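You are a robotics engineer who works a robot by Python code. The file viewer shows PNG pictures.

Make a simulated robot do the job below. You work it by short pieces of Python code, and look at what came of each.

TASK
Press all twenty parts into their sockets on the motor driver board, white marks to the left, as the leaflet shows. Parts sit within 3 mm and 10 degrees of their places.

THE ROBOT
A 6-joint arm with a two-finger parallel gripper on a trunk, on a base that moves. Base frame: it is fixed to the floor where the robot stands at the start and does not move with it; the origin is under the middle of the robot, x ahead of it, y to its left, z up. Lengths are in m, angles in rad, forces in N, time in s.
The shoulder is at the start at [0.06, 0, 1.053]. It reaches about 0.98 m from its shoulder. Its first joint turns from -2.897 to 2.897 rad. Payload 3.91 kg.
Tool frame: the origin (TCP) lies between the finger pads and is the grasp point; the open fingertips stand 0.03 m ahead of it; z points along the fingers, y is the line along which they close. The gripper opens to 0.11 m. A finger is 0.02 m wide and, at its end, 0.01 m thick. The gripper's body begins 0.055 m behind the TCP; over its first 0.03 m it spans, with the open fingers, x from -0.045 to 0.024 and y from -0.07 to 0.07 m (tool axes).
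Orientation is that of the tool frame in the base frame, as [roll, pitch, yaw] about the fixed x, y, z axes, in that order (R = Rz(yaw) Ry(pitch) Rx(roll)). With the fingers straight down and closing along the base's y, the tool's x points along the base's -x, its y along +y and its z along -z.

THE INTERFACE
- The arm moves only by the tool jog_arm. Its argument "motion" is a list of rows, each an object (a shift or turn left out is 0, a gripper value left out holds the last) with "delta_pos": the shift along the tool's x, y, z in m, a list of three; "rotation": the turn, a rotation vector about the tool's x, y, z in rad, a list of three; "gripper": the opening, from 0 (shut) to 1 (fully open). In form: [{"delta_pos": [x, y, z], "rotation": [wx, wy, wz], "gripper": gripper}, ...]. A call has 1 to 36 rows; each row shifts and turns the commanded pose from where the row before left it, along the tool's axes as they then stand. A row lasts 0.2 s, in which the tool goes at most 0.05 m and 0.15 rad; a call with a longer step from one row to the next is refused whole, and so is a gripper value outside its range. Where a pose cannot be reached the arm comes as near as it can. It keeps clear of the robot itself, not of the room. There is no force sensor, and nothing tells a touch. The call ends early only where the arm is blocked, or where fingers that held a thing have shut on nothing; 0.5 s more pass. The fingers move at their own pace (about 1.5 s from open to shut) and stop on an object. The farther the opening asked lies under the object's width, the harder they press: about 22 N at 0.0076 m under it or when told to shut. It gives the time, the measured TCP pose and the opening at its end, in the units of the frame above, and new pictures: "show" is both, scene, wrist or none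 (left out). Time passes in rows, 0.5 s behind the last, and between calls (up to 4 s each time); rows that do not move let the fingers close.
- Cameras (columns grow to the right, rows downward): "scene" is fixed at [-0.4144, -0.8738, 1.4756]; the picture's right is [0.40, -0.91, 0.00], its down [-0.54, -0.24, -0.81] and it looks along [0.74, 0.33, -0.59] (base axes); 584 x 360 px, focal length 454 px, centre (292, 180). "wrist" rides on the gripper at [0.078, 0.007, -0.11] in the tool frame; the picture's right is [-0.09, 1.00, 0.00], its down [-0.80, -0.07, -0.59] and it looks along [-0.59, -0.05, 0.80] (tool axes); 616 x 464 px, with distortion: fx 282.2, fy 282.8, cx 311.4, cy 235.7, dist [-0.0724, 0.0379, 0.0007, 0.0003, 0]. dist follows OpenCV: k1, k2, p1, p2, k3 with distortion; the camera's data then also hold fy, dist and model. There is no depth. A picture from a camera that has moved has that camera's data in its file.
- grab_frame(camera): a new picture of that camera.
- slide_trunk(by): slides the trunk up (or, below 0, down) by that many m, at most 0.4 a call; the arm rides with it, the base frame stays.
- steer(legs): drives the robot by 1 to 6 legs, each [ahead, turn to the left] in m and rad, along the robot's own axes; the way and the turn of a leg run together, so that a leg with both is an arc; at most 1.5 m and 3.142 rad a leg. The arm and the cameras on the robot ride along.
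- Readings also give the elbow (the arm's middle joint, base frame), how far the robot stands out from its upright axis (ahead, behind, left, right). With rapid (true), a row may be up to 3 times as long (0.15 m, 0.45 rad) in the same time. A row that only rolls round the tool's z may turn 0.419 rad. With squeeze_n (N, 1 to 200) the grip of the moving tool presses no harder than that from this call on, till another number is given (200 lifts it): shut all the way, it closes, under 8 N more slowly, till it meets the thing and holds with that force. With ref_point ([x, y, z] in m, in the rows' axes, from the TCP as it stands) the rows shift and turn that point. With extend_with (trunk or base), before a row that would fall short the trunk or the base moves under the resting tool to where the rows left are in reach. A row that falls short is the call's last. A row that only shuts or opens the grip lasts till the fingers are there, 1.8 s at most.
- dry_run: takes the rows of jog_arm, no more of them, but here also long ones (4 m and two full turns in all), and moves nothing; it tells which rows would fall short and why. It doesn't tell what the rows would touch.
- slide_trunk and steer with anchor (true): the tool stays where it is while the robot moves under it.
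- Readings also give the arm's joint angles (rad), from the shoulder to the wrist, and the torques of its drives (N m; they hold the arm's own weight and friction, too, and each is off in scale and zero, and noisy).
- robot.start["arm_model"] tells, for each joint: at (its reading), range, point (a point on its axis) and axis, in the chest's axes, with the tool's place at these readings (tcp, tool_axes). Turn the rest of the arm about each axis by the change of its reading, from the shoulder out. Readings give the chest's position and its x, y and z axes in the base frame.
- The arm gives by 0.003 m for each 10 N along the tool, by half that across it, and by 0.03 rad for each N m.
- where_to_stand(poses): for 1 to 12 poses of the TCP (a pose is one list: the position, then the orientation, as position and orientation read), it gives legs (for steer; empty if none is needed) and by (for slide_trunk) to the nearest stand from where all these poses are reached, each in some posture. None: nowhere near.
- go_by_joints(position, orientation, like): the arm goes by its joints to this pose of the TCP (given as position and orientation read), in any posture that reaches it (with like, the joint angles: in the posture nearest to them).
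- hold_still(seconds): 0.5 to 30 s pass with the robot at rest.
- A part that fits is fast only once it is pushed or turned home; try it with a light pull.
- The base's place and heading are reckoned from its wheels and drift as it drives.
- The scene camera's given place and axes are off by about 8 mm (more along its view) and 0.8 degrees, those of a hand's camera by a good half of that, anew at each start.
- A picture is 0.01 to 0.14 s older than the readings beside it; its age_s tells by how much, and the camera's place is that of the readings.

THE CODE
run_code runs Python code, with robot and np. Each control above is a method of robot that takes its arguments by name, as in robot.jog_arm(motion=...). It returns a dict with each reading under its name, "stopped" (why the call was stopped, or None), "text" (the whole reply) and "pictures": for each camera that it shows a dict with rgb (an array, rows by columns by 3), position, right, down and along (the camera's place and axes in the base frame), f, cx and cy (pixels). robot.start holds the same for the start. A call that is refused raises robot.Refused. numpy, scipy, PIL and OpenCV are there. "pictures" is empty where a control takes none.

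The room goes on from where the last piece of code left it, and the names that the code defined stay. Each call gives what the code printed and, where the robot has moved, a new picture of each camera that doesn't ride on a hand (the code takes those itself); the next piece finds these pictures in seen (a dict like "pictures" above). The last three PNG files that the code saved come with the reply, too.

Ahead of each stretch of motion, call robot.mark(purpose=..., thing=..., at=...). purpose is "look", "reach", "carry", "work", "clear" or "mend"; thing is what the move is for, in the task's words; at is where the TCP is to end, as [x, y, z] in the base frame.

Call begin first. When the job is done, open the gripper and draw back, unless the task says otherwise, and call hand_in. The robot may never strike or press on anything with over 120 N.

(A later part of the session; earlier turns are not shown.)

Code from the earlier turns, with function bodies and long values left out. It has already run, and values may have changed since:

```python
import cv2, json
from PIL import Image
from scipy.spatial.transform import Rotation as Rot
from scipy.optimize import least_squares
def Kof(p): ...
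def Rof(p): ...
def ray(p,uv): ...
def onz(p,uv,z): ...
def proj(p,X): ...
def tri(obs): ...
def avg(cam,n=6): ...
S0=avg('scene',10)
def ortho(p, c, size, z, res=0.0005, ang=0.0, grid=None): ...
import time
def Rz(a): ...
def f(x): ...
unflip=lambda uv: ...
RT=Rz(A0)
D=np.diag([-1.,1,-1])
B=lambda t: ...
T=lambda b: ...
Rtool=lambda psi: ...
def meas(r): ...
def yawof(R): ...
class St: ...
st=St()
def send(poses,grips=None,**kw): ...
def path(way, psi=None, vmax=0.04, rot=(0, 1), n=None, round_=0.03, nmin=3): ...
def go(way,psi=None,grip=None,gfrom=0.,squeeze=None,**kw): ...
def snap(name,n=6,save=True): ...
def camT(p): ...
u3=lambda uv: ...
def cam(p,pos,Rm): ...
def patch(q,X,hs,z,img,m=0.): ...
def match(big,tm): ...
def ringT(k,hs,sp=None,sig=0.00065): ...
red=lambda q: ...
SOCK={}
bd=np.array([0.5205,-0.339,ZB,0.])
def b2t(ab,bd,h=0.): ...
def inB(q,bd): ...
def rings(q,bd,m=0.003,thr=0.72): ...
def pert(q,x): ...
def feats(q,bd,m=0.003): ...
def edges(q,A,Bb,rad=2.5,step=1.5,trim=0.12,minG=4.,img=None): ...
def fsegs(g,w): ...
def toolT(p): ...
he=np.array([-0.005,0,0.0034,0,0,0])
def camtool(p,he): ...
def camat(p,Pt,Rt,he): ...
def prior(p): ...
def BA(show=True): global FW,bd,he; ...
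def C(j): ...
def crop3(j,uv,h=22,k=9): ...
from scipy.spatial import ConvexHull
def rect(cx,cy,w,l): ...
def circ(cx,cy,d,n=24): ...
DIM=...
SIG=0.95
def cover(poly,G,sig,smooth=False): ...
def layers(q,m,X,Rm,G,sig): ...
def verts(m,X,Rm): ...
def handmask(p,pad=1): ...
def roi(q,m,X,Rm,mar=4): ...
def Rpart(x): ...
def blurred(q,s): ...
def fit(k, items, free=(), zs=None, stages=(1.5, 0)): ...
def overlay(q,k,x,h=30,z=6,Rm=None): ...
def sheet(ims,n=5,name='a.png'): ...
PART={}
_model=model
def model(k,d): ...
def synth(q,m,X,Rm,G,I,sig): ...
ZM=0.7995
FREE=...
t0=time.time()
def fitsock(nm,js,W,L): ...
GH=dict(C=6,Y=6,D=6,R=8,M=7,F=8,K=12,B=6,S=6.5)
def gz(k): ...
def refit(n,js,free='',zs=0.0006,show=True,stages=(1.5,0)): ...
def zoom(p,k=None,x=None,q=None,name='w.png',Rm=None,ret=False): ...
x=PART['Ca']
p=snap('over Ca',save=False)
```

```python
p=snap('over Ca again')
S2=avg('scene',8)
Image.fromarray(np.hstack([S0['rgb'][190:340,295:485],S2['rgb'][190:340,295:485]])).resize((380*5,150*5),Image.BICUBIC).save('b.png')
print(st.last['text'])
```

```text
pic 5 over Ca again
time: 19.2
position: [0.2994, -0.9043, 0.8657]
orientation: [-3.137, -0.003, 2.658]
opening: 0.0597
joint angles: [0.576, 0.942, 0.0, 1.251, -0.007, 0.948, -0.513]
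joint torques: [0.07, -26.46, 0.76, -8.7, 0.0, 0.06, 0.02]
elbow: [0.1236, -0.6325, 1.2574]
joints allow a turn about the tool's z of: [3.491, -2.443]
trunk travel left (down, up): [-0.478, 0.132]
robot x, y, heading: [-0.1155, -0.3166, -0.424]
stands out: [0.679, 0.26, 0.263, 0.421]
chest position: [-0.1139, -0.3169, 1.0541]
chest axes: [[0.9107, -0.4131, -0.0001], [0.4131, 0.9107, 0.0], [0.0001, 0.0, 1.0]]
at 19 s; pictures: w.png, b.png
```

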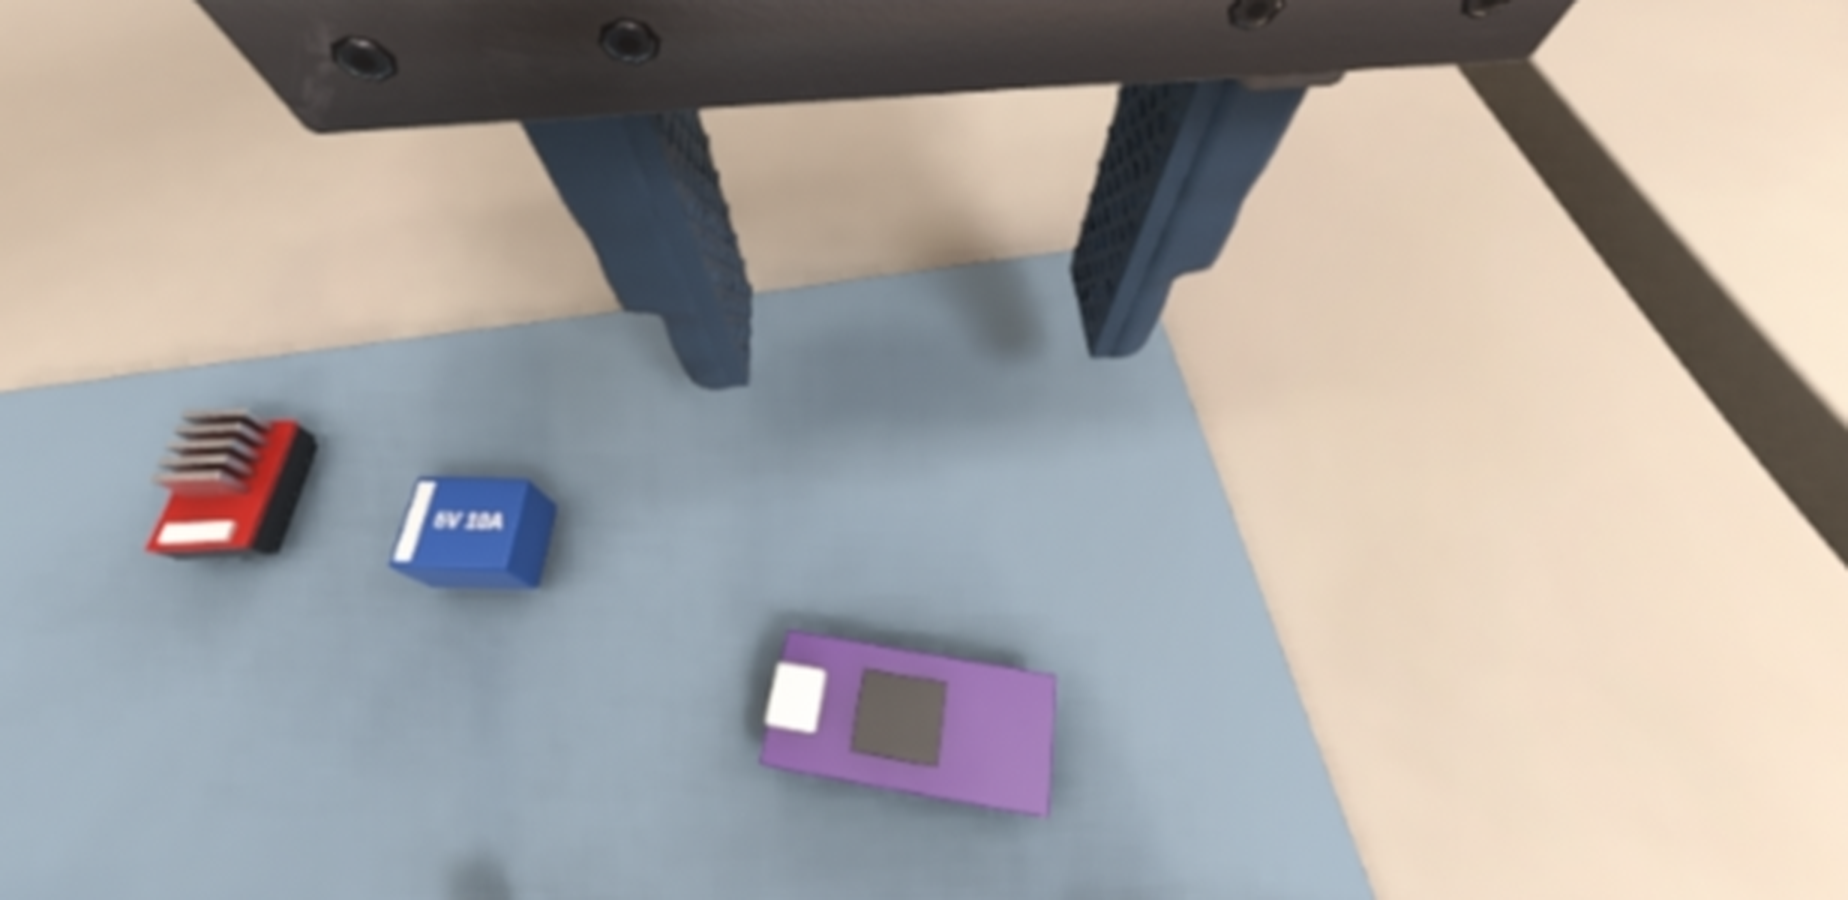

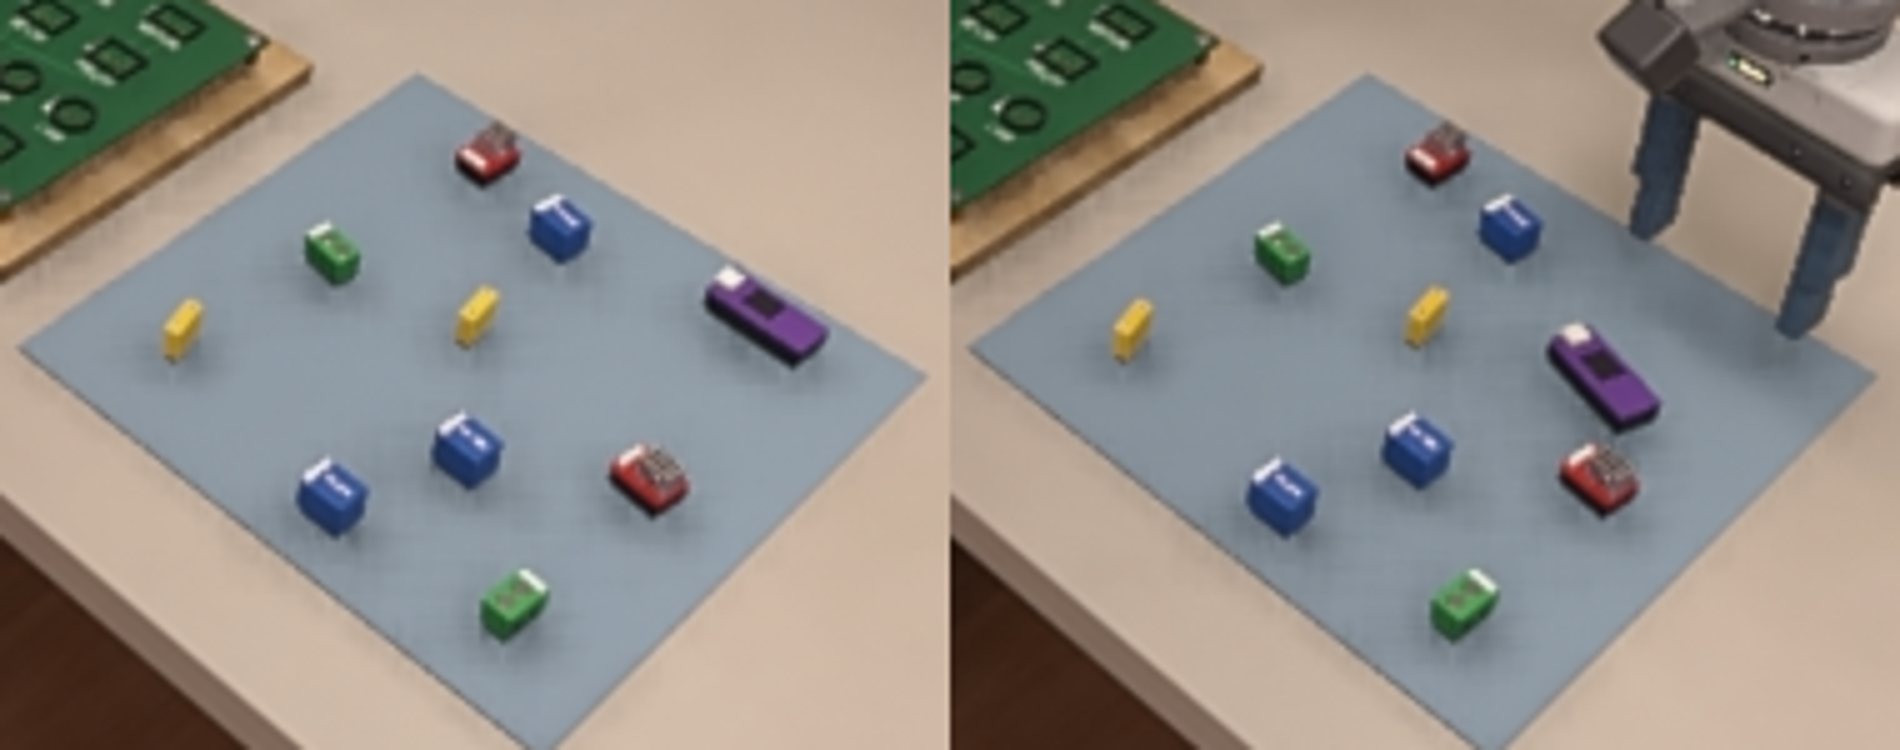

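```python
st.pics.pop()
X=onz(C(4),u3((915,720)),ZM+.0135)[0];PART['Ca']=np.array([X[0],X[1],ZM,np.deg2rad(-18)])
refit('Ca',[4],'W L my ml mw cy cl cw',zs=0.0001)
DIM['D'].update(W=18,L=24,H=12,fi=1,my=9,hy=-4,hl=12,hw=12,hh=8)
xs,dd,rms,nv=fit('D',[(PART[n],[C(j) for j in range(1,5)]) for n in('Da','Db')],FREE['D'].split(),zs=(ZM,0.0003),stages=(0,0));DIM['D'].update(dd);PART.update(zip(('Da','Db'),xs));print(xs,dd,rms,nv)
old=PART['Ra'].copy();refit('Ra',[4],zs=0.0001);
sheet([overlay(C(j),n[0],PART[n],h=55,z=5) for n,j in [('Ca',4),('Da',4),('Ra',4),('Db',2),('Db',3),('Da',3)]],3);PART['Ra']=old
def cmdfit(logs):
    def f(x):
        Rg=Rot.from_rotvec(x[3:]).as_matrix();o=[]
        for l in logs:
            mp,mR=meas(l['r']);o+=[(Rg@(l['P']-st.P)+st.P+x[:3]-mp)/0.0008,Rot.from_matrix(Rg@l['R']@mR.T).as_rotvec()/0.003]
        return np.concatenate(o)
    s=least_squares(f,np.zeros(6),x_scale=1e-3);return s.x,s.fun.reshape(-1,6)*[.8,.8,.8,3,3,3]
print(cmdfit(st.log))
```

```text
Ca [ 0.5772 -0.6969  0.7995] -17.5 moved [ 0.9  2.  -0. ] {'W': 16.78, 'L': 38.52, 'my': 17.52, 'ml': 8.59, 'mw': 9.42, 'cy': 0.72, 'cl': 14.79, 'cw': 12.72} 5.8 1
[array([ 0.6351, -0.5737,  0.801 ,  1.4535]), array([ 0.5308, -0.7272,  0.8007, -0.1374])] {'W': 16.12, 'L': 22.58, 'H': 12.16, 'my': 9.29, 'ml': 3.65, 'mw': 12.93, 'hy': -3.99, 'hl': 13.1, 'hw': 11.11, 'hh': 7.37, 'fi': -0.33} 11.59985714553477 6
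Ra [ 0.6186 -0.6234  0.7995] -8.9 moved [0.9 1.  0.1] {} 7.4 1
(array([-0.0011,  0.0012,  0.0003,  0.0005,  0.0027, -0.0031]), array([[ 0.4906, -0.3388, -0.5118,  0.0765,  0.7494,  2.5579],
       [-1.6741, -0.0507,  0.1778,  0.0757,  0.7495,  0.5579],
       [ 0.5157,  1.8522,  0.2596,  0.0757,  0.7495,  0.5579],
       [ 0.6678, -1.4627,  0.0744,  3.164 , -2.0521, -4.3502]]))
at 19 s; pictures: a.png
```

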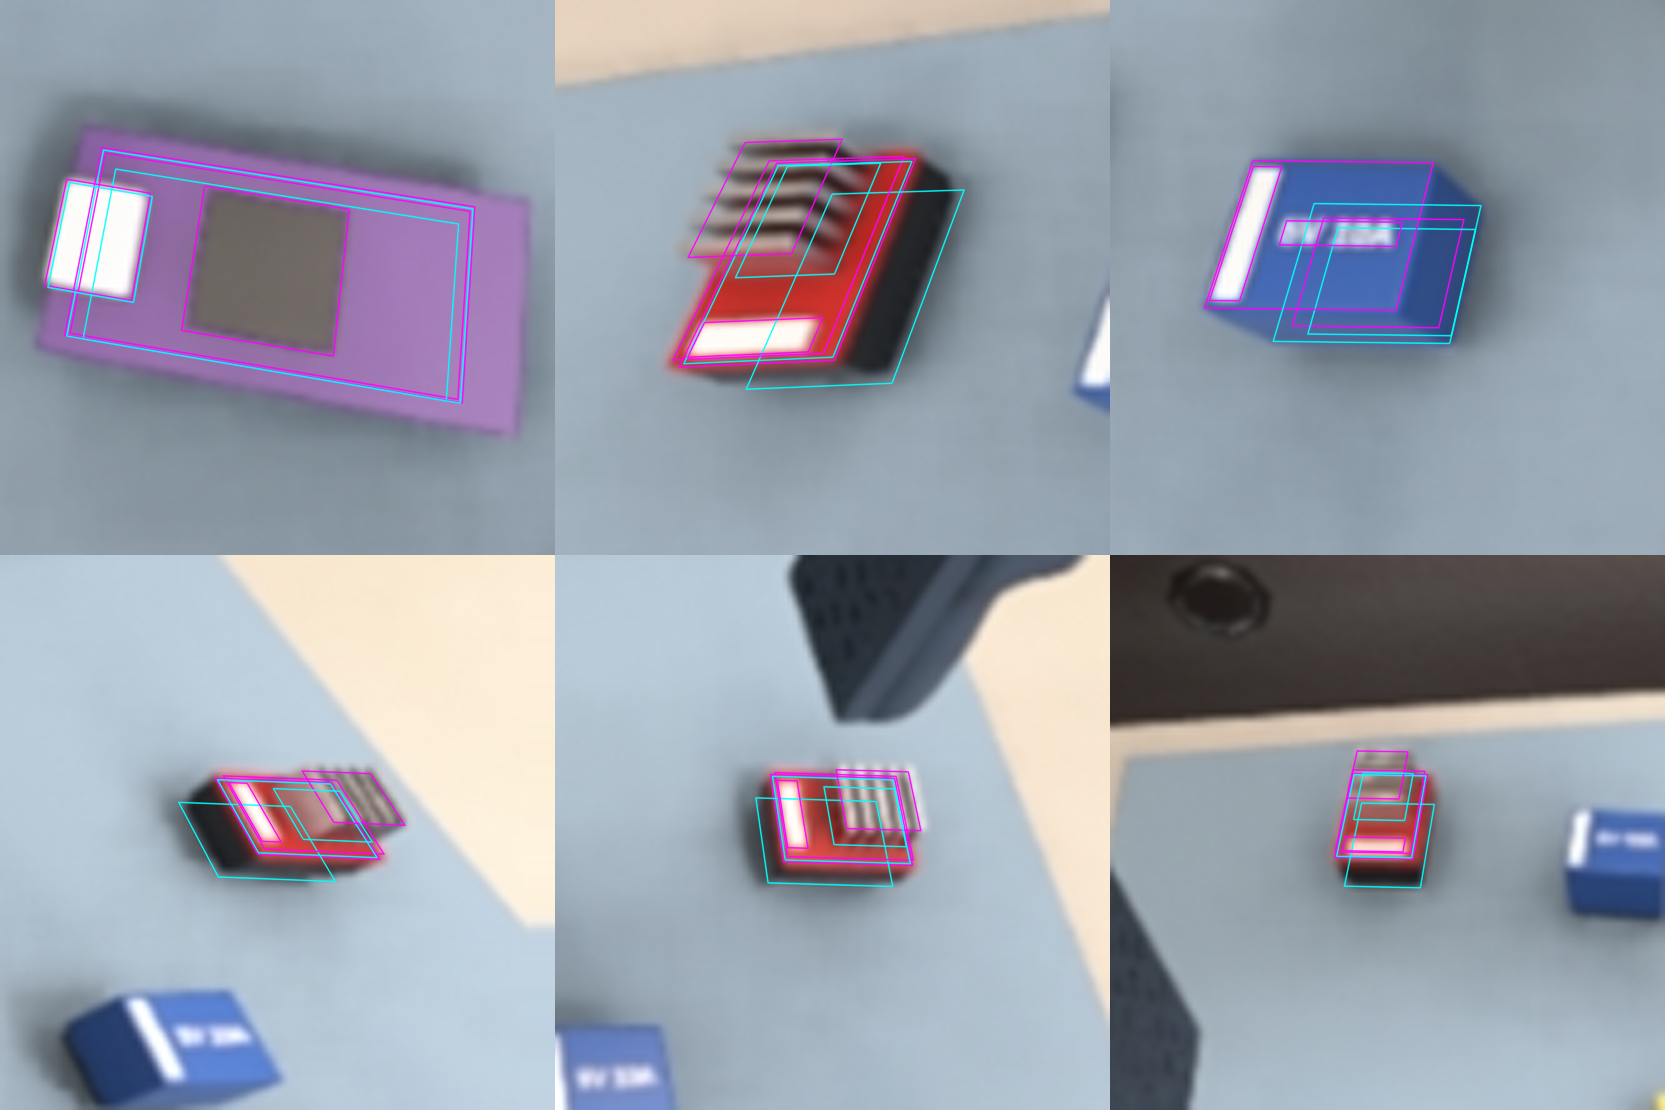

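```python
def model(k,d):
    m=_model(k,d);fi,fh=d['fi'],d['fh']
    foot=circ(0,0,d['W']-2*fi) if k in'KBS' else rect(0,0,d['W']-2*fi,d['L']-2*fi)
    if k in'CD': return [(foot,0,fh),(rect(0,0,d['W']-2*d['bi'],d['L']-2*d['bi']),fh,d['H']-d['t'])]+m[1:]
    return [(foot,0,fh),(m[0][0],fh,d['H'])]+m[1:]
def synth(q,m,X,Rm,G,I,sig):
    Ls,tot=layers(q,m,X,Rm,G,sig);g=(G-G.mean(0))/G.std(0)/2;bg=1-tot
    v=proj(q,verts(m[:1],X,Rm));sh=cover(v[ConvexHull(v).vertices],G,5.,True)*bg
    A=np.array(Ls+[bg,bg*g[:,0],bg*g[:,1],bg*g[:,0]*g[:,1],bg*(g[:,0]**2-g[:,1]**2),sh,sh*g[:,0],sh*g[:,1]]).T
    w=A**4;c0=(w.T@I+1e-12*110)/(w.sum(0)[:,None]+1e-12);c0[len(Ls)+1:]=0;c0[A.min(0)<-1e-6]=0
    c=c0+np.linalg.solve(A.T@A+1.0*np.eye(A.shape[1]),A.T@(I-A@c0));return A@c
cs=onz(C(4),[u3(a) for a in[(790,630),(1056,676),(1048,816),(760,762)]],ZM+.0128);print(cs,np.linalg.norm(np.roll(cs,1,0)-cs,axis=1))
DIM['C'].update(W=20.3,L=46,H=12.8,my=19,ml=8,mw=9,bi=.5,fi=2,fh=4);PART['Ca'][:2]=cs.mean(0)[:2]
xs,dd,rms,nv=fit('C',[(PART['Ca'],[C(4)]),(np.array([0.6391,-0.7106,ZM,-.077]),[C(j) for j in range(4)])],'W L H my ml mw mh cy cl cw bi'.split(),zs=(ZM,0.0002),stages=(0,0));DIM['C'].update(dd);PART['Ca']=xs[0];print(xs,dd,rms)
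xo=xs[1]
DIM['D'].update(W=18.5,L=24.5,H=12.5,fi=2,bi=.5,fh=4)
for n in('Da','Db'):PART[n][2]=ZM
xs,dd,rms,nv=fit('D',[(PART[n],[C(j) for j in range(1,5)]) for n in('Da','Db')],'W L H my ml mw hy hl hw hh bi'.split(),zs=(ZM,0.0002),stages=(0,0));DIM['D'].update(dd);PART.update(zip(('Da','Db'),xs));print(xs,dd,rms,nv)
sheet([overlay(C(j),n[0],PART[n],h=55,z=5) for n,j in [('Ca',4),('Da',4),('Db',2),('Db',3),('Da',3)]]+[overlay(C(3),'C',xo,h=55,z=5)],3)
```

```text
[[ 0.5933 -0.6798  0.8123]
 [ 0.5789 -0.7235  0.8123]
 [ 0.5601 -0.7173  0.8123]
 [ 0.5745 -0.6734  0.8123]] [0.0198 0.0461 0.0198 0.0462]
[array([ 0.5766, -0.6985,  0.7995, -0.314 ]), array([ 0.6391, -0.7109,  0.7993, -0.0858])] {'W': 18.77, 'L': 45.19, 'H': 13.89, 'my': 18.98, 'ml': 8.39, 'mw': 8.9, 'mh': 2.89, 'cy': 2.29, 'cl': 14.77, 'cw': 12.68, 'bi': 0.15} 7.367047230642188
[array([ 0.635 , -0.5739,  0.7995,  1.4506]), array([ 0.5307, -0.7269,  0.7995, -0.132 ])] {'W': 16.31, 'L': 22.52, 'H': 13.83, 'my': 9.26, 'ml': 3.61, 'mw': 12.89, 'hy': -4.07, 'hl': 13.2, 'hw': 11.04, 'hh': 7.28, 'bi': -0.49} 11.069318852387003 6
at 19 s; pictures: a.png
```

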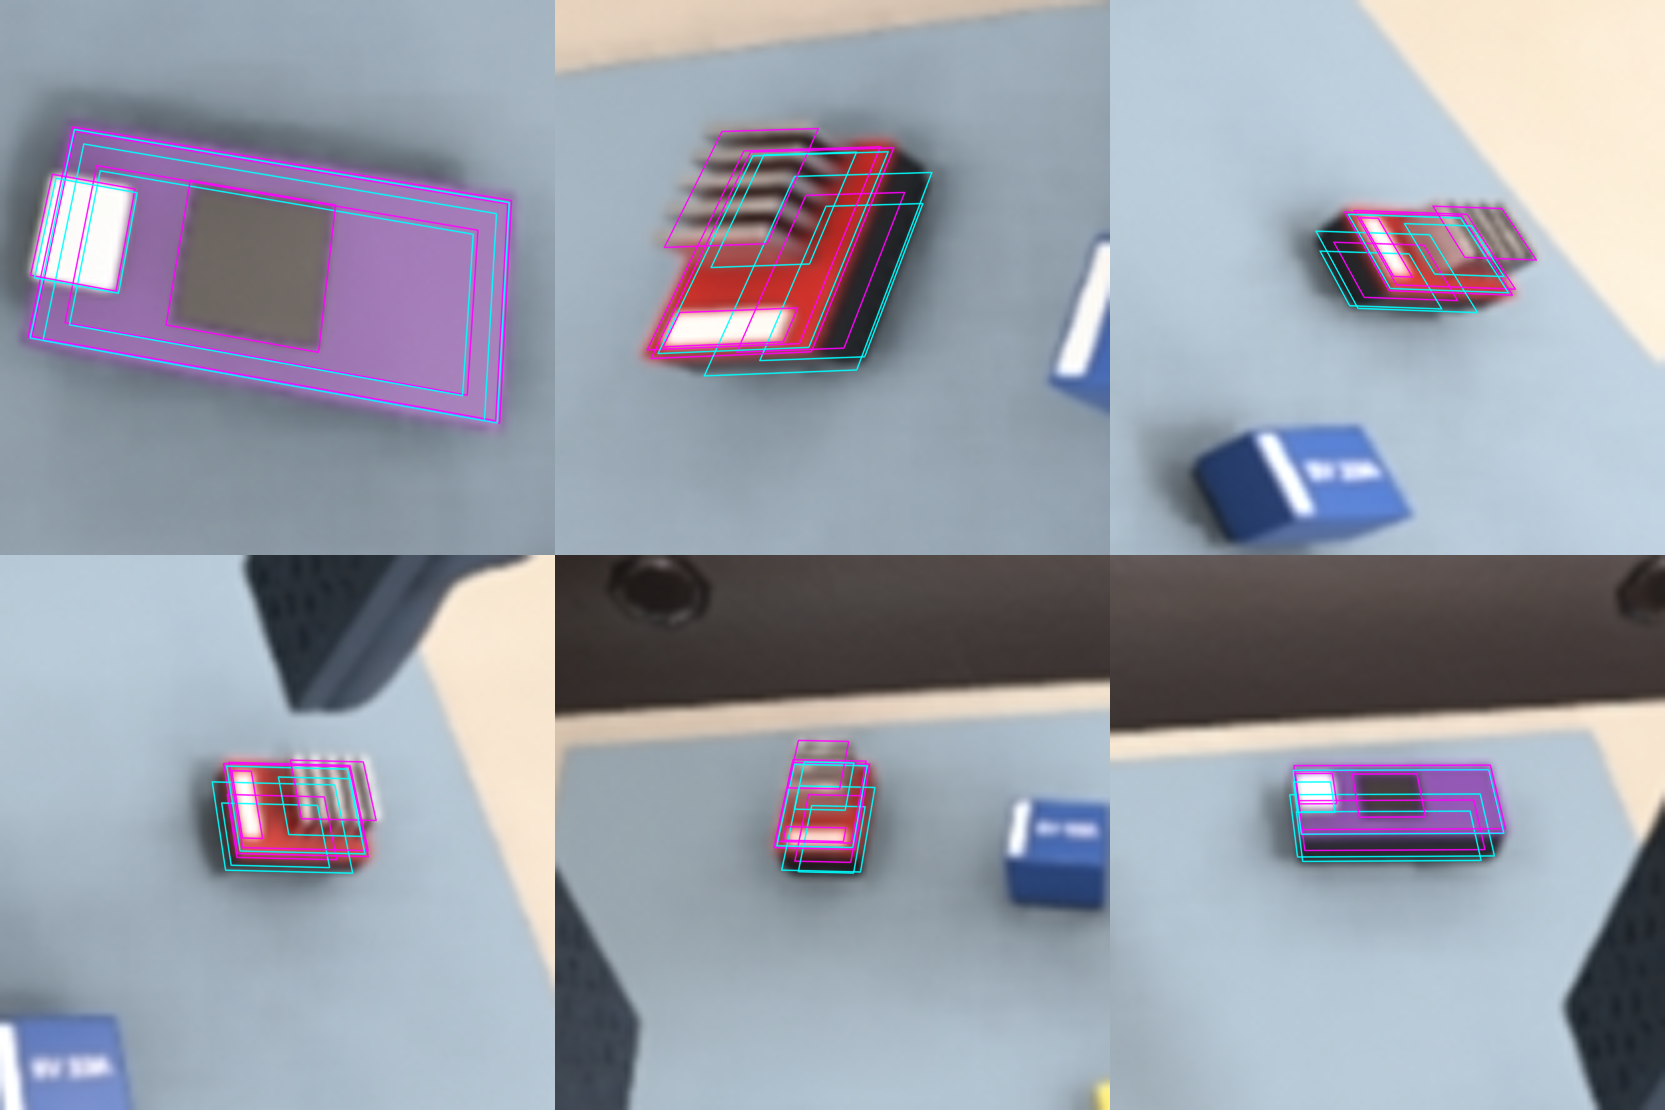

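```python
def synth(q,m,X,Rm,G,I,sig,extra=None):
    lo=G.min(0).astype(int)-2;hi=G.max(0).astype(int)+2
    xs=np.arange(lo[0],hi[0]+.1,.5);ys=np.arange(lo[1],hi[1]+.1,.5);xx,yy=np.meshgrid(xs,ys);GG=np.c_[xx.ravel(),yy.ravel()]
    Ls,tot=layers(q,m,X,Rm,GG,0.28) if extra is None else extra(q,m,X,Rm,GG,0.28)
    ix=((G-lo)*2).astype(int);s2=2*np.sqrt(sig**2-.28**2)
    bl=lambda l:cv2.GaussianBlur(l.reshape(xx.shape),(0,0),s2,borderType=cv2.BORDER_REPLICATE)[ix[:,1],ix[:,0]]
    Ls=[bl(l) for l in Ls if np.abs(l).max()>1e-4];tot=bl(tot);g=(G-G.mean(0))/G.std(0)/2;bg=np.clip(1-tot,0,1)
    v=proj(q,verts(m[:1],X,Rm));sh=cover(v[ConvexHull(v).vertices],G,5.,True)*bg
    A=np.array(Ls+[bg,bg*g[:,0],bg*g[:,1],bg*g[:,0]*g[:,1],bg*(g[:,0]**2-g[:,1]**2),sh,sh*g[:,0],sh*g[:,1]]).T
    w=A**4;c0=(w.T@I+1e-12*110)/(w.sum(0)[:,None]+1e-12);c0[len(Ls)+1:]=0;c0[A.min(0)<-1e-6]=0
    c=c0+np.linalg.solve(A.T@A+0.5*np.eye(A.shape[1]),A.T@(I-A@c0));return A@c
DIM['C'].update(W=20,L=46,H=13.3,bi=.4)
xs,dd,rms,nv=fit('C',[(PART['Ca'],[C(4)]),(xo,[C(j) for j in range(4)])],'W L H my ml mw mh cy cl cw bi'.split(),zs=(ZM,0.0002),stages=(0,));DIM['C'].update(dd);PART['Ca']=xs[0];print(xs,dd,rms)
def recmd(n=12):
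    x,_=cmdfit([l for l in st.log if not l.get('contact')][-n:]);Rg=Rot.from_rotvec(x[3:]).as_matrix();P0=st.P.copy()
    for l in st.log: l['P']=Rg@(l['P']-P0)+P0+x[:3];l['R']=Rg@l['R']
    for p in st.pics: p['cP']=Rg@(p['cP']-P0)+P0+x[:3];p['cR']=Rg@p['cR']
    st.P=P0+x[:3];st.R=Rg@st.R;print('recmd',(x*1000).round(1))
recmd()
x=PART['Ca']
robot.mark(purpose='reach',thing='controller',at=list(B([x[0],x[1],gz('C')])))
go([[x[0],x[1],gz('C')+0.018]],x[3],vmax=0.025)
p=snap('over Ca',save=False); refit('Ca',[-1],zs=0.0001,stages=(0,)); zoom(p,'C',PART['Ca']);print(prior(p)[0])
```

```text
[array([ 0.5766, -0.6985,  0.7995, -0.3149]), array([ 0.6391, -0.7108,  0.7994, -0.0829])] {'W': 18.83, 'L': 45.3, 'H': 14.0, 'my': 18.98, 'ml': 8.45, 'mw': 8.79, 'mh': 2.87, 'cy': 2.32, 'cl': 14.75, 'cw': 12.7, 'bi': -0.01} 7.216668987174239
recmd [-1.1  1.2  0.3  0.5  2.7 -3.1]
t20.6 at [ 0.576  -0.6982  0.8536] yaw -17.9 err mm [-0.6  0.3  0.1] mrad [ 3.1 -2.1  3.2] open 0.0597 chest z 1.054 
pic 5 over Ca
Ca [ 0.5732 -0.6972  0.7995] -19.7 moved [-3.4  1.3  0. ] {} 8.0 1
[ 0.5767 -0.6975  0.8535]
at 21 s; pictures: scene, w.png
```

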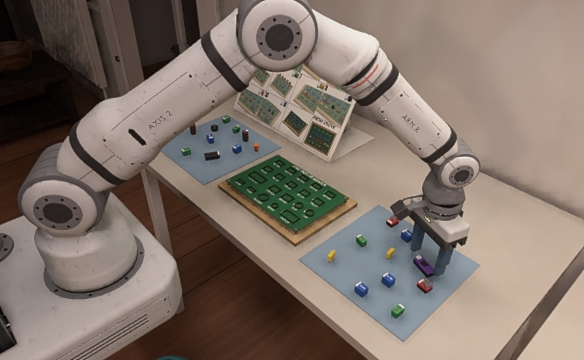

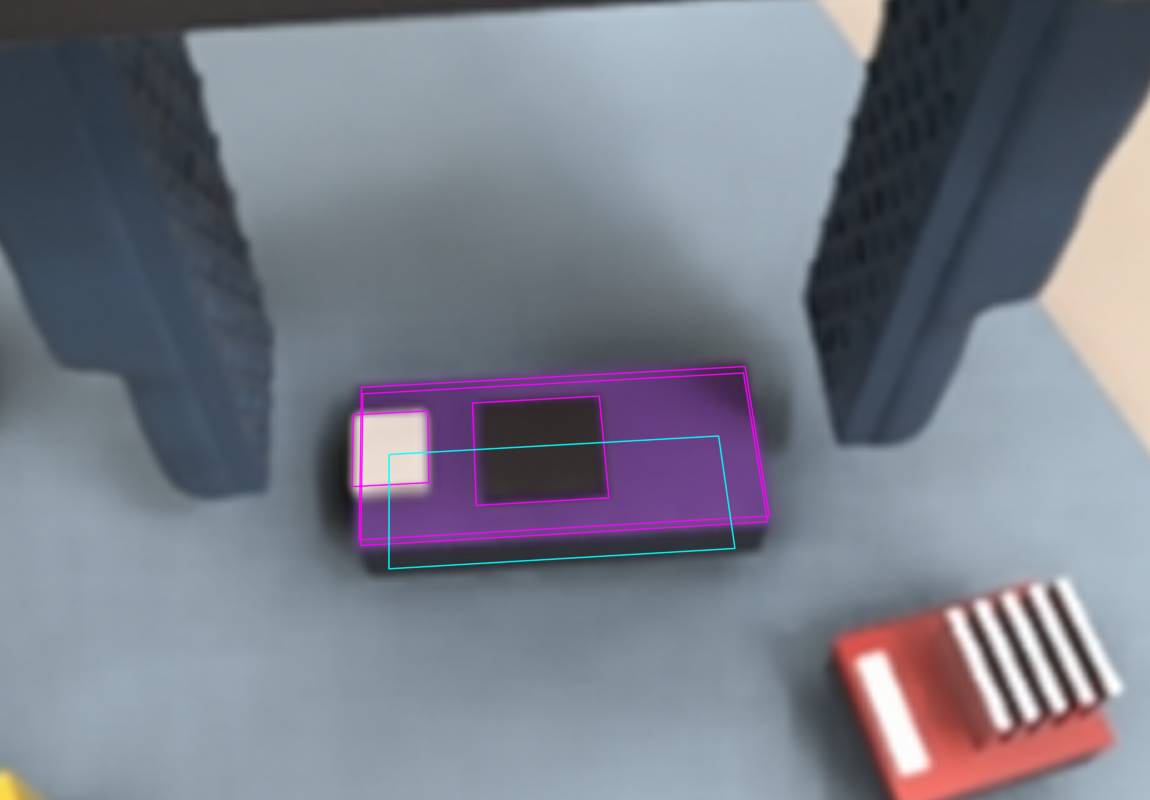

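```python
for n in('Db','Fa'):
    old=PART[n].copy();refit(n,[5],zs=0.0001,stages=(0,));PART[n]=old
p2=avg('wrist',6);print(np.abs(p2['rgb'].astype(float)-p['rgb']).max())
S3=avg('scene',8)
Image.fromarray(np.hstack([S2['rgb'][235:305,395:455],S3['rgb'][235:305,395:455]])).resize((120*12,70*12),Image.BICUBIC).save('b.png')
```

```text
Db [ 0.5315 -0.7259  0.7995] -8.1 moved [0.8 1.  0. ] {} 17.7 1
Fa [ 0.5505 -0.6311  0.7995] 97.2 moved [0.8 1.3 0.7] {} 8.0 1
7.0
at 21 s; pictures: b.png
```

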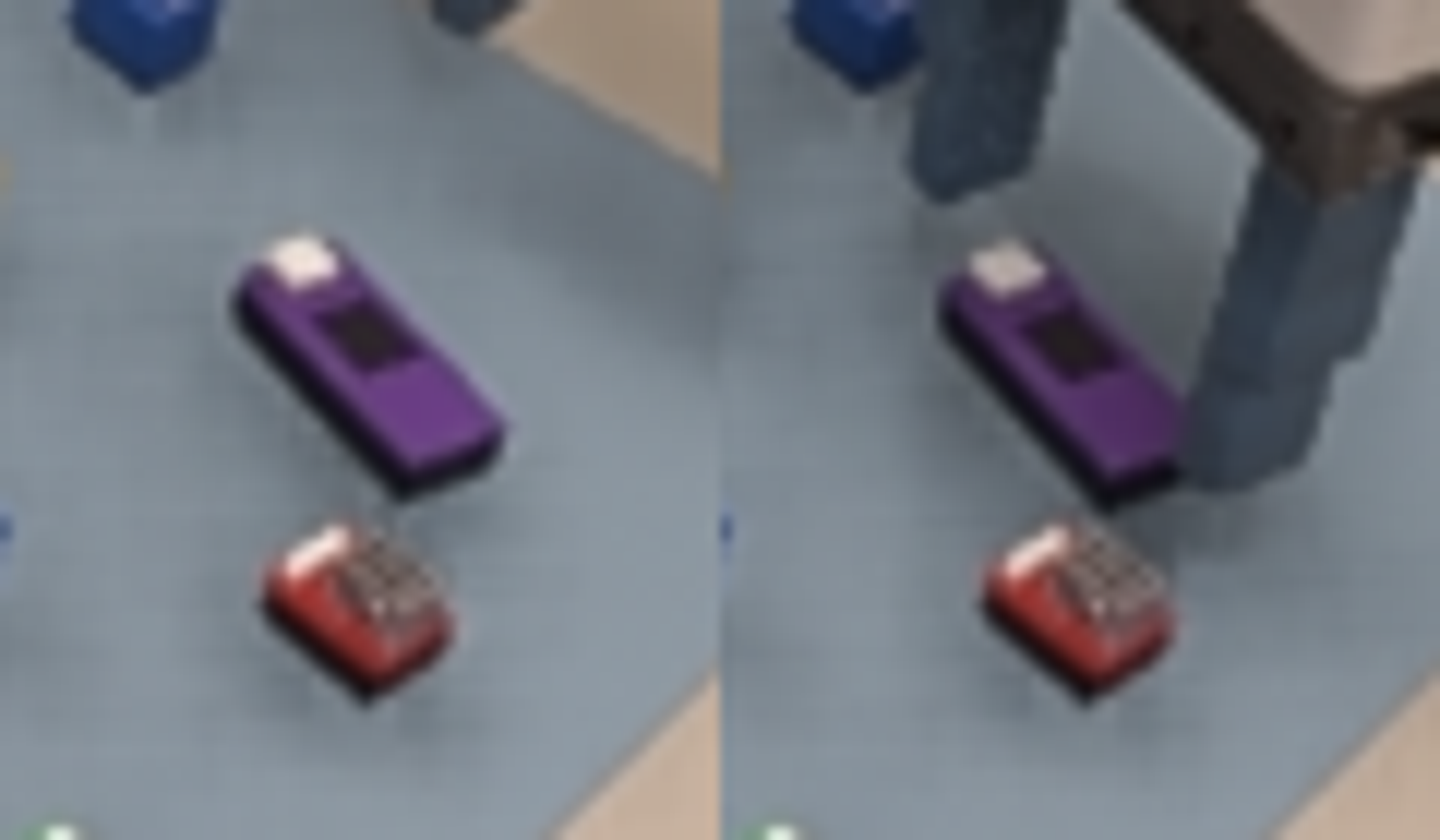

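```python
def now(p=None):
    p=st.pics[-1] if p is None else p
    return (p['tP'],p['tR']) if 'tP' in p else prior(p)
def grasp(n,off=0.,width=None,dx=0.):
    k=n[0];x=PART[n];Pt,Rt=now();dy=0 if k in'BS' else (x[3]+off-yawof(RT@Rt)+np.pi)%(2*np.pi)-np.pi
    d=np.array([x[0],x[1],gz(k)])-Pt;d[2]=gz(k)-T(st.P)[2]
    assert np.linalg.norm(d[:2])<0.007 and abs(dy)<0.15,(d,dy)
    c=T(st.P);ps=path([c+d*[1,1,.5],c+d],st.psi+dy,n=4,rot=(0,.7),round_=0.005);st.psi+=dy
    w=width or DIM[k].get('L',DIM[k]['W'])/1000
    return send(ps+[ps[-1]]*2,[None]*5+[max(0,w-0.012) if w>0.026 else 0],squeeze_n=200)
r=grasp('Ca')
p=snap('grip Ca',save=False); refit('Ca',[-1],zs=0.0001,stages=(0,)); zoom(p,'C',PART['Ca']);print(prior(p)[0],r['joint torques'])
```

```text
t22.4 at [ 0.5753 -0.6985  0.8351] yaw -19.5 err mm [ 2.1 -0.3 -0.4] mrad [ 1.2 -1.5  4.6] open 0.0455 chest z 1.054 
pic 6 grip Ca
Ca [ 0.5742 -0.6985  0.7995] -19.7 moved [ 1.  -1.2  0. ] {} 9.6 1
[ 0.5748 -0.6987  0.8351] [0.16, -25.0, 0.65, -8.07, -0.1, 0.14, 0.11]
at 22 s; pictures: scene, w.png
```

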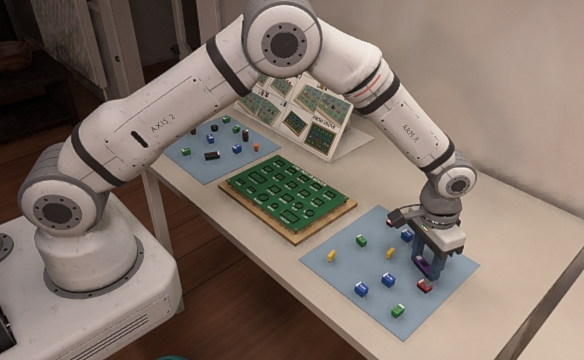

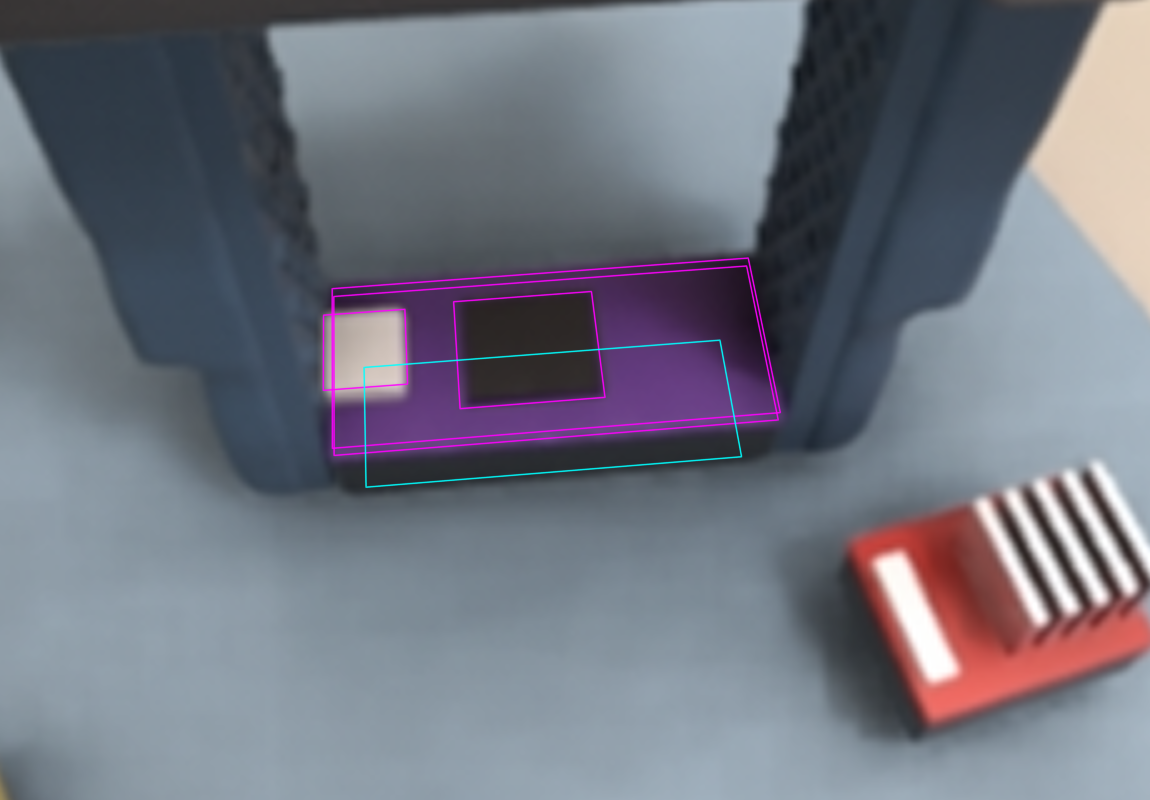

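```python
def hold(n):
    Pt,Rt=now();x=PART[n];st.hp=Rt.T@(x[:3]-Pt);st.hR=Rt.T@Rpart(x);st.hn=n;st.hpic=st.pics[-1]
    st.hyaw=(x[3]-yawof(RT@Rt)+np.pi)%(2*np.pi)-np.pi
    print('in hand',(st.hp*1000).round(2),np.rad2deg(st.hyaw).round(2))
def carry(s,zc,hov=0.008,psi=None,bias=(0,0)):
    Xs=b2t(SOCK[s],bd)[0];psi=bd[3]-st.hyaw if psi is None else psi
    seat=Xs-Rz(psi)@D@st.hp;c=T(st.P);z=zc+st.hp[2];st.s=s
    robot.mark(purpose='carry',thing=NAME[s[0]],at=list(B(seat)))
    seat[:2]+=bias
    return go([[c[0],c[1],z],[seat[0],seat[1],z],seat+[0,0,hov]],psi,rot=(0.12,0.88),round_=0.02)
NAME=dict(C='controller',Y='display',D='driver',R='relay',M='motor terminal',F='fuse',B='buzzer',S='speed knob',K='capacitor')
def locate(p=None):
    # camera pose against the board in this picture
    p=st.pics[-1] if p is None else p;P0,R0=prior(p);d=np.zeros(6)
    mk=lambda d:camat(p,P0+d[:3],Rot.from_rotvec(d[3:]).as_matrix()@R0,he)
    for m in(0.004,0.0015):
        o=feats(mk(d),bd,m)
        if len(o)<4: print('few features',list(o));return None
        X=b2t([v[0] for v in o.values()],bd);uv=np.array([v[1] for v in o.values()])
        s=least_squares(lambda d:np.r_[(proj(mk(d),X)-uv).ravel()/0.2,d[:3]/0.001,d[3:]/0.002],d,loss='soft_l1',x_scale=1e-3);d=s.x
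    e=np.linalg.norm(proj(mk(d),X)-uv,axis=1)
    p['obs']={k:v for (k,v),ee in zip(o.items(),e) if ee<0.9};p['tP']=P0+d[:3];p['tR']=Rot.from_rotvec(d[3:]).as_matrix()@R0
    print('locate',len(p['obs']),'of',len(o),'med px %.2f'%np.median(e),'vs reading',(d*1000).round(1),'vs cmd',((p['tP']-T(p['cP']))*1000).round(2))
    if p is st.pics[-1]: st.log[-1]['vis']=(p['tP'],p['tR'])
    return d
def offs(p=None):
    Pt,Rt=now(p);X=Pt+Rt@st.hp;Rm=Rt@st.hR;e=X-b2t(SOCK[st.s],bd)[0];ya=(np.arctan2(Rm[1,0],Rm[0,0])-bd[3]+np.pi/2)%np.pi-np.pi/2
    print('part - seat mm',(e*1000).round(2),'yaw deg %.2f'%np.rad2deg(ya));return e,ya,X,Rm
hold('Ca')
r=carry('C0',0.86)
p=snap('over C0');locate();e,ya,X,Rm=offs();zoom(p,'C',X,Rm=Rm,name='a.png');print(r['joint torques'])
```

```text
in hand [ 0.7  -0.01 35.59] -0.18
t26.5 at [ 0.5064 -0.2608  0.8648] yaw -0.0 err mm [-1.2 -0.1 -0.7] mrad [-1.6  2.  -3. ] open 0.0454 chest z 1.054 
pic 7 over C0
locate 16 of 16 med px 0.09 vs reading [0.9 0.8 0.2 0.3 1.  3. ] vs cmd [ 0.14  0.54 -0.24]
part - seat mm [0.07 0.49 7.76] yaw deg -0.01
[0.56, -17.69, 0.43, -6.24, 0.05, 0.06, 0.02]
at 27 s; pictures: scene, w.png, a.png
```

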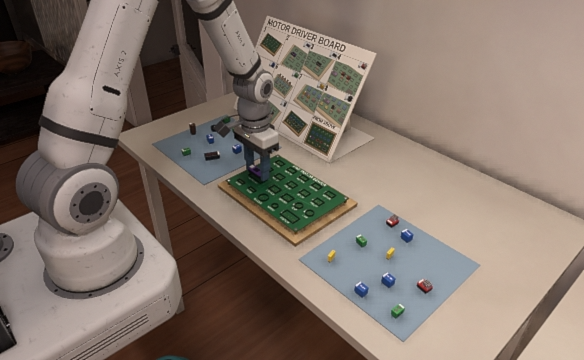

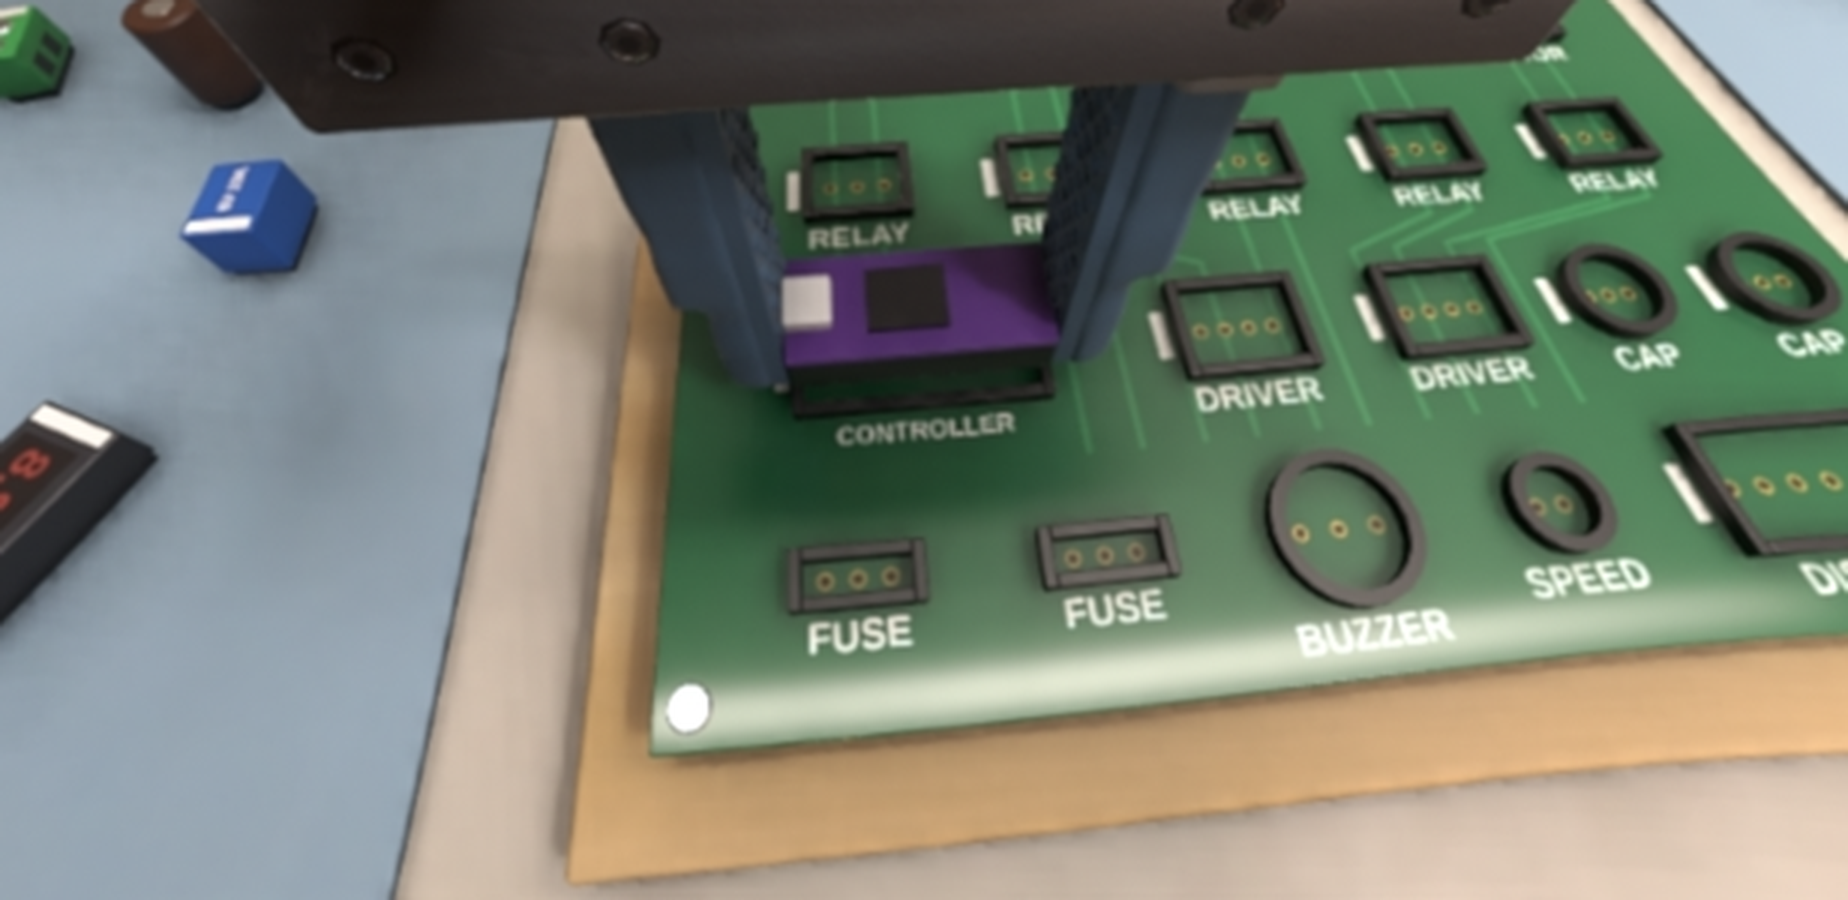

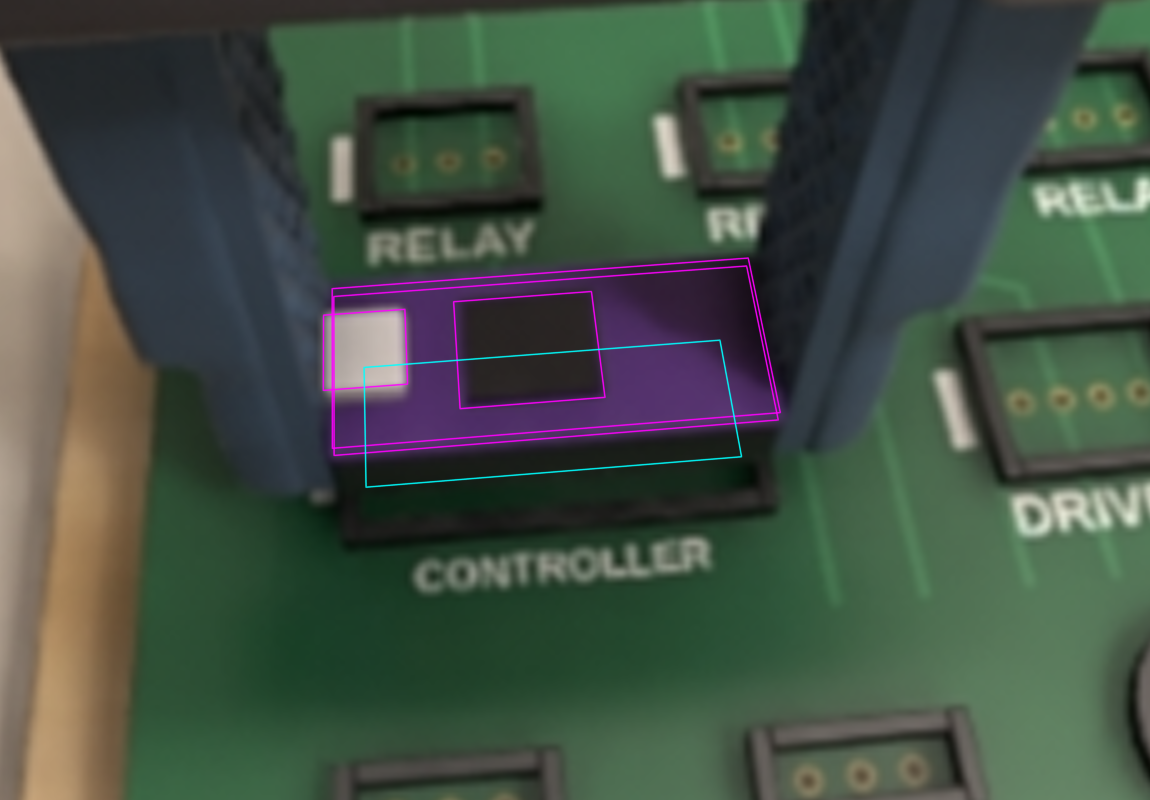

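```python
for nm,W,L in [('D0',16,22),('D1',16,22),('R0',14,18.6),('K0',16,16),('B0',21,21)]: print(nm,fitsock(nm,[2,7],W,L))
def dz(d,dxy=(0,0),n=3,grip=None,**kw):
    c=T(st.P);ps=path([c+[dxy[0],dxy[1],d]],n=n);r=send(ps,[grip]*len(ps),**kw);st.log[-1]['contact']=True;print('torques',r['joint torques']);return r
def look(name,img='a.png'):
    p=snap(name,save=False);locate();e,ya,X,Rm=offs();zoom(p,st.hn[0],X,Rm=Rm,name=img);return e,ya
robot.mark(purpose='work',thing='press the controller into its socket',at=list(B(now()[0]-e)))
r=dz(-e[2]-0.001,-e[:2]);e,ya=look('in C0')
```

```text
D0 [-0.01  0.24 16.46 22.5   2.16  3.72]
D1 [-0.01  0.22 16.54 22.55  1.98  3.89]
R0 [ 0.15  0.44 14.26 19.17  2.5   2.94]
K0 [  0.12   0.12  16.06 -13.77   2.52   3.7 ]
B0 [     0.07      0.15     20.72 113718.52      2.75      3.72]
t27.4 at [ 0.5067 -0.2624  0.8593] yaw -0.0 err mm [-0.8 -1.2  2.6] mrad [-0.6 -0.  -3. ] open 0.0454 chest z 1.0542 
torques [1.57, -14.44, 0.63, -3.66, -0.24, 0.33, 0.01]
pic 8 in C0
locate 16 of 16 med px 0.10 vs reading [ 0.9  0.8 -0.8  1.   0.9  2.6] vs cmd [-0.01  0.15  1.96]
part - seat mm [-0.09 -0.32  1.2 ] yaw deg -0.03
at 27 s; pictures: scene, a.png
```

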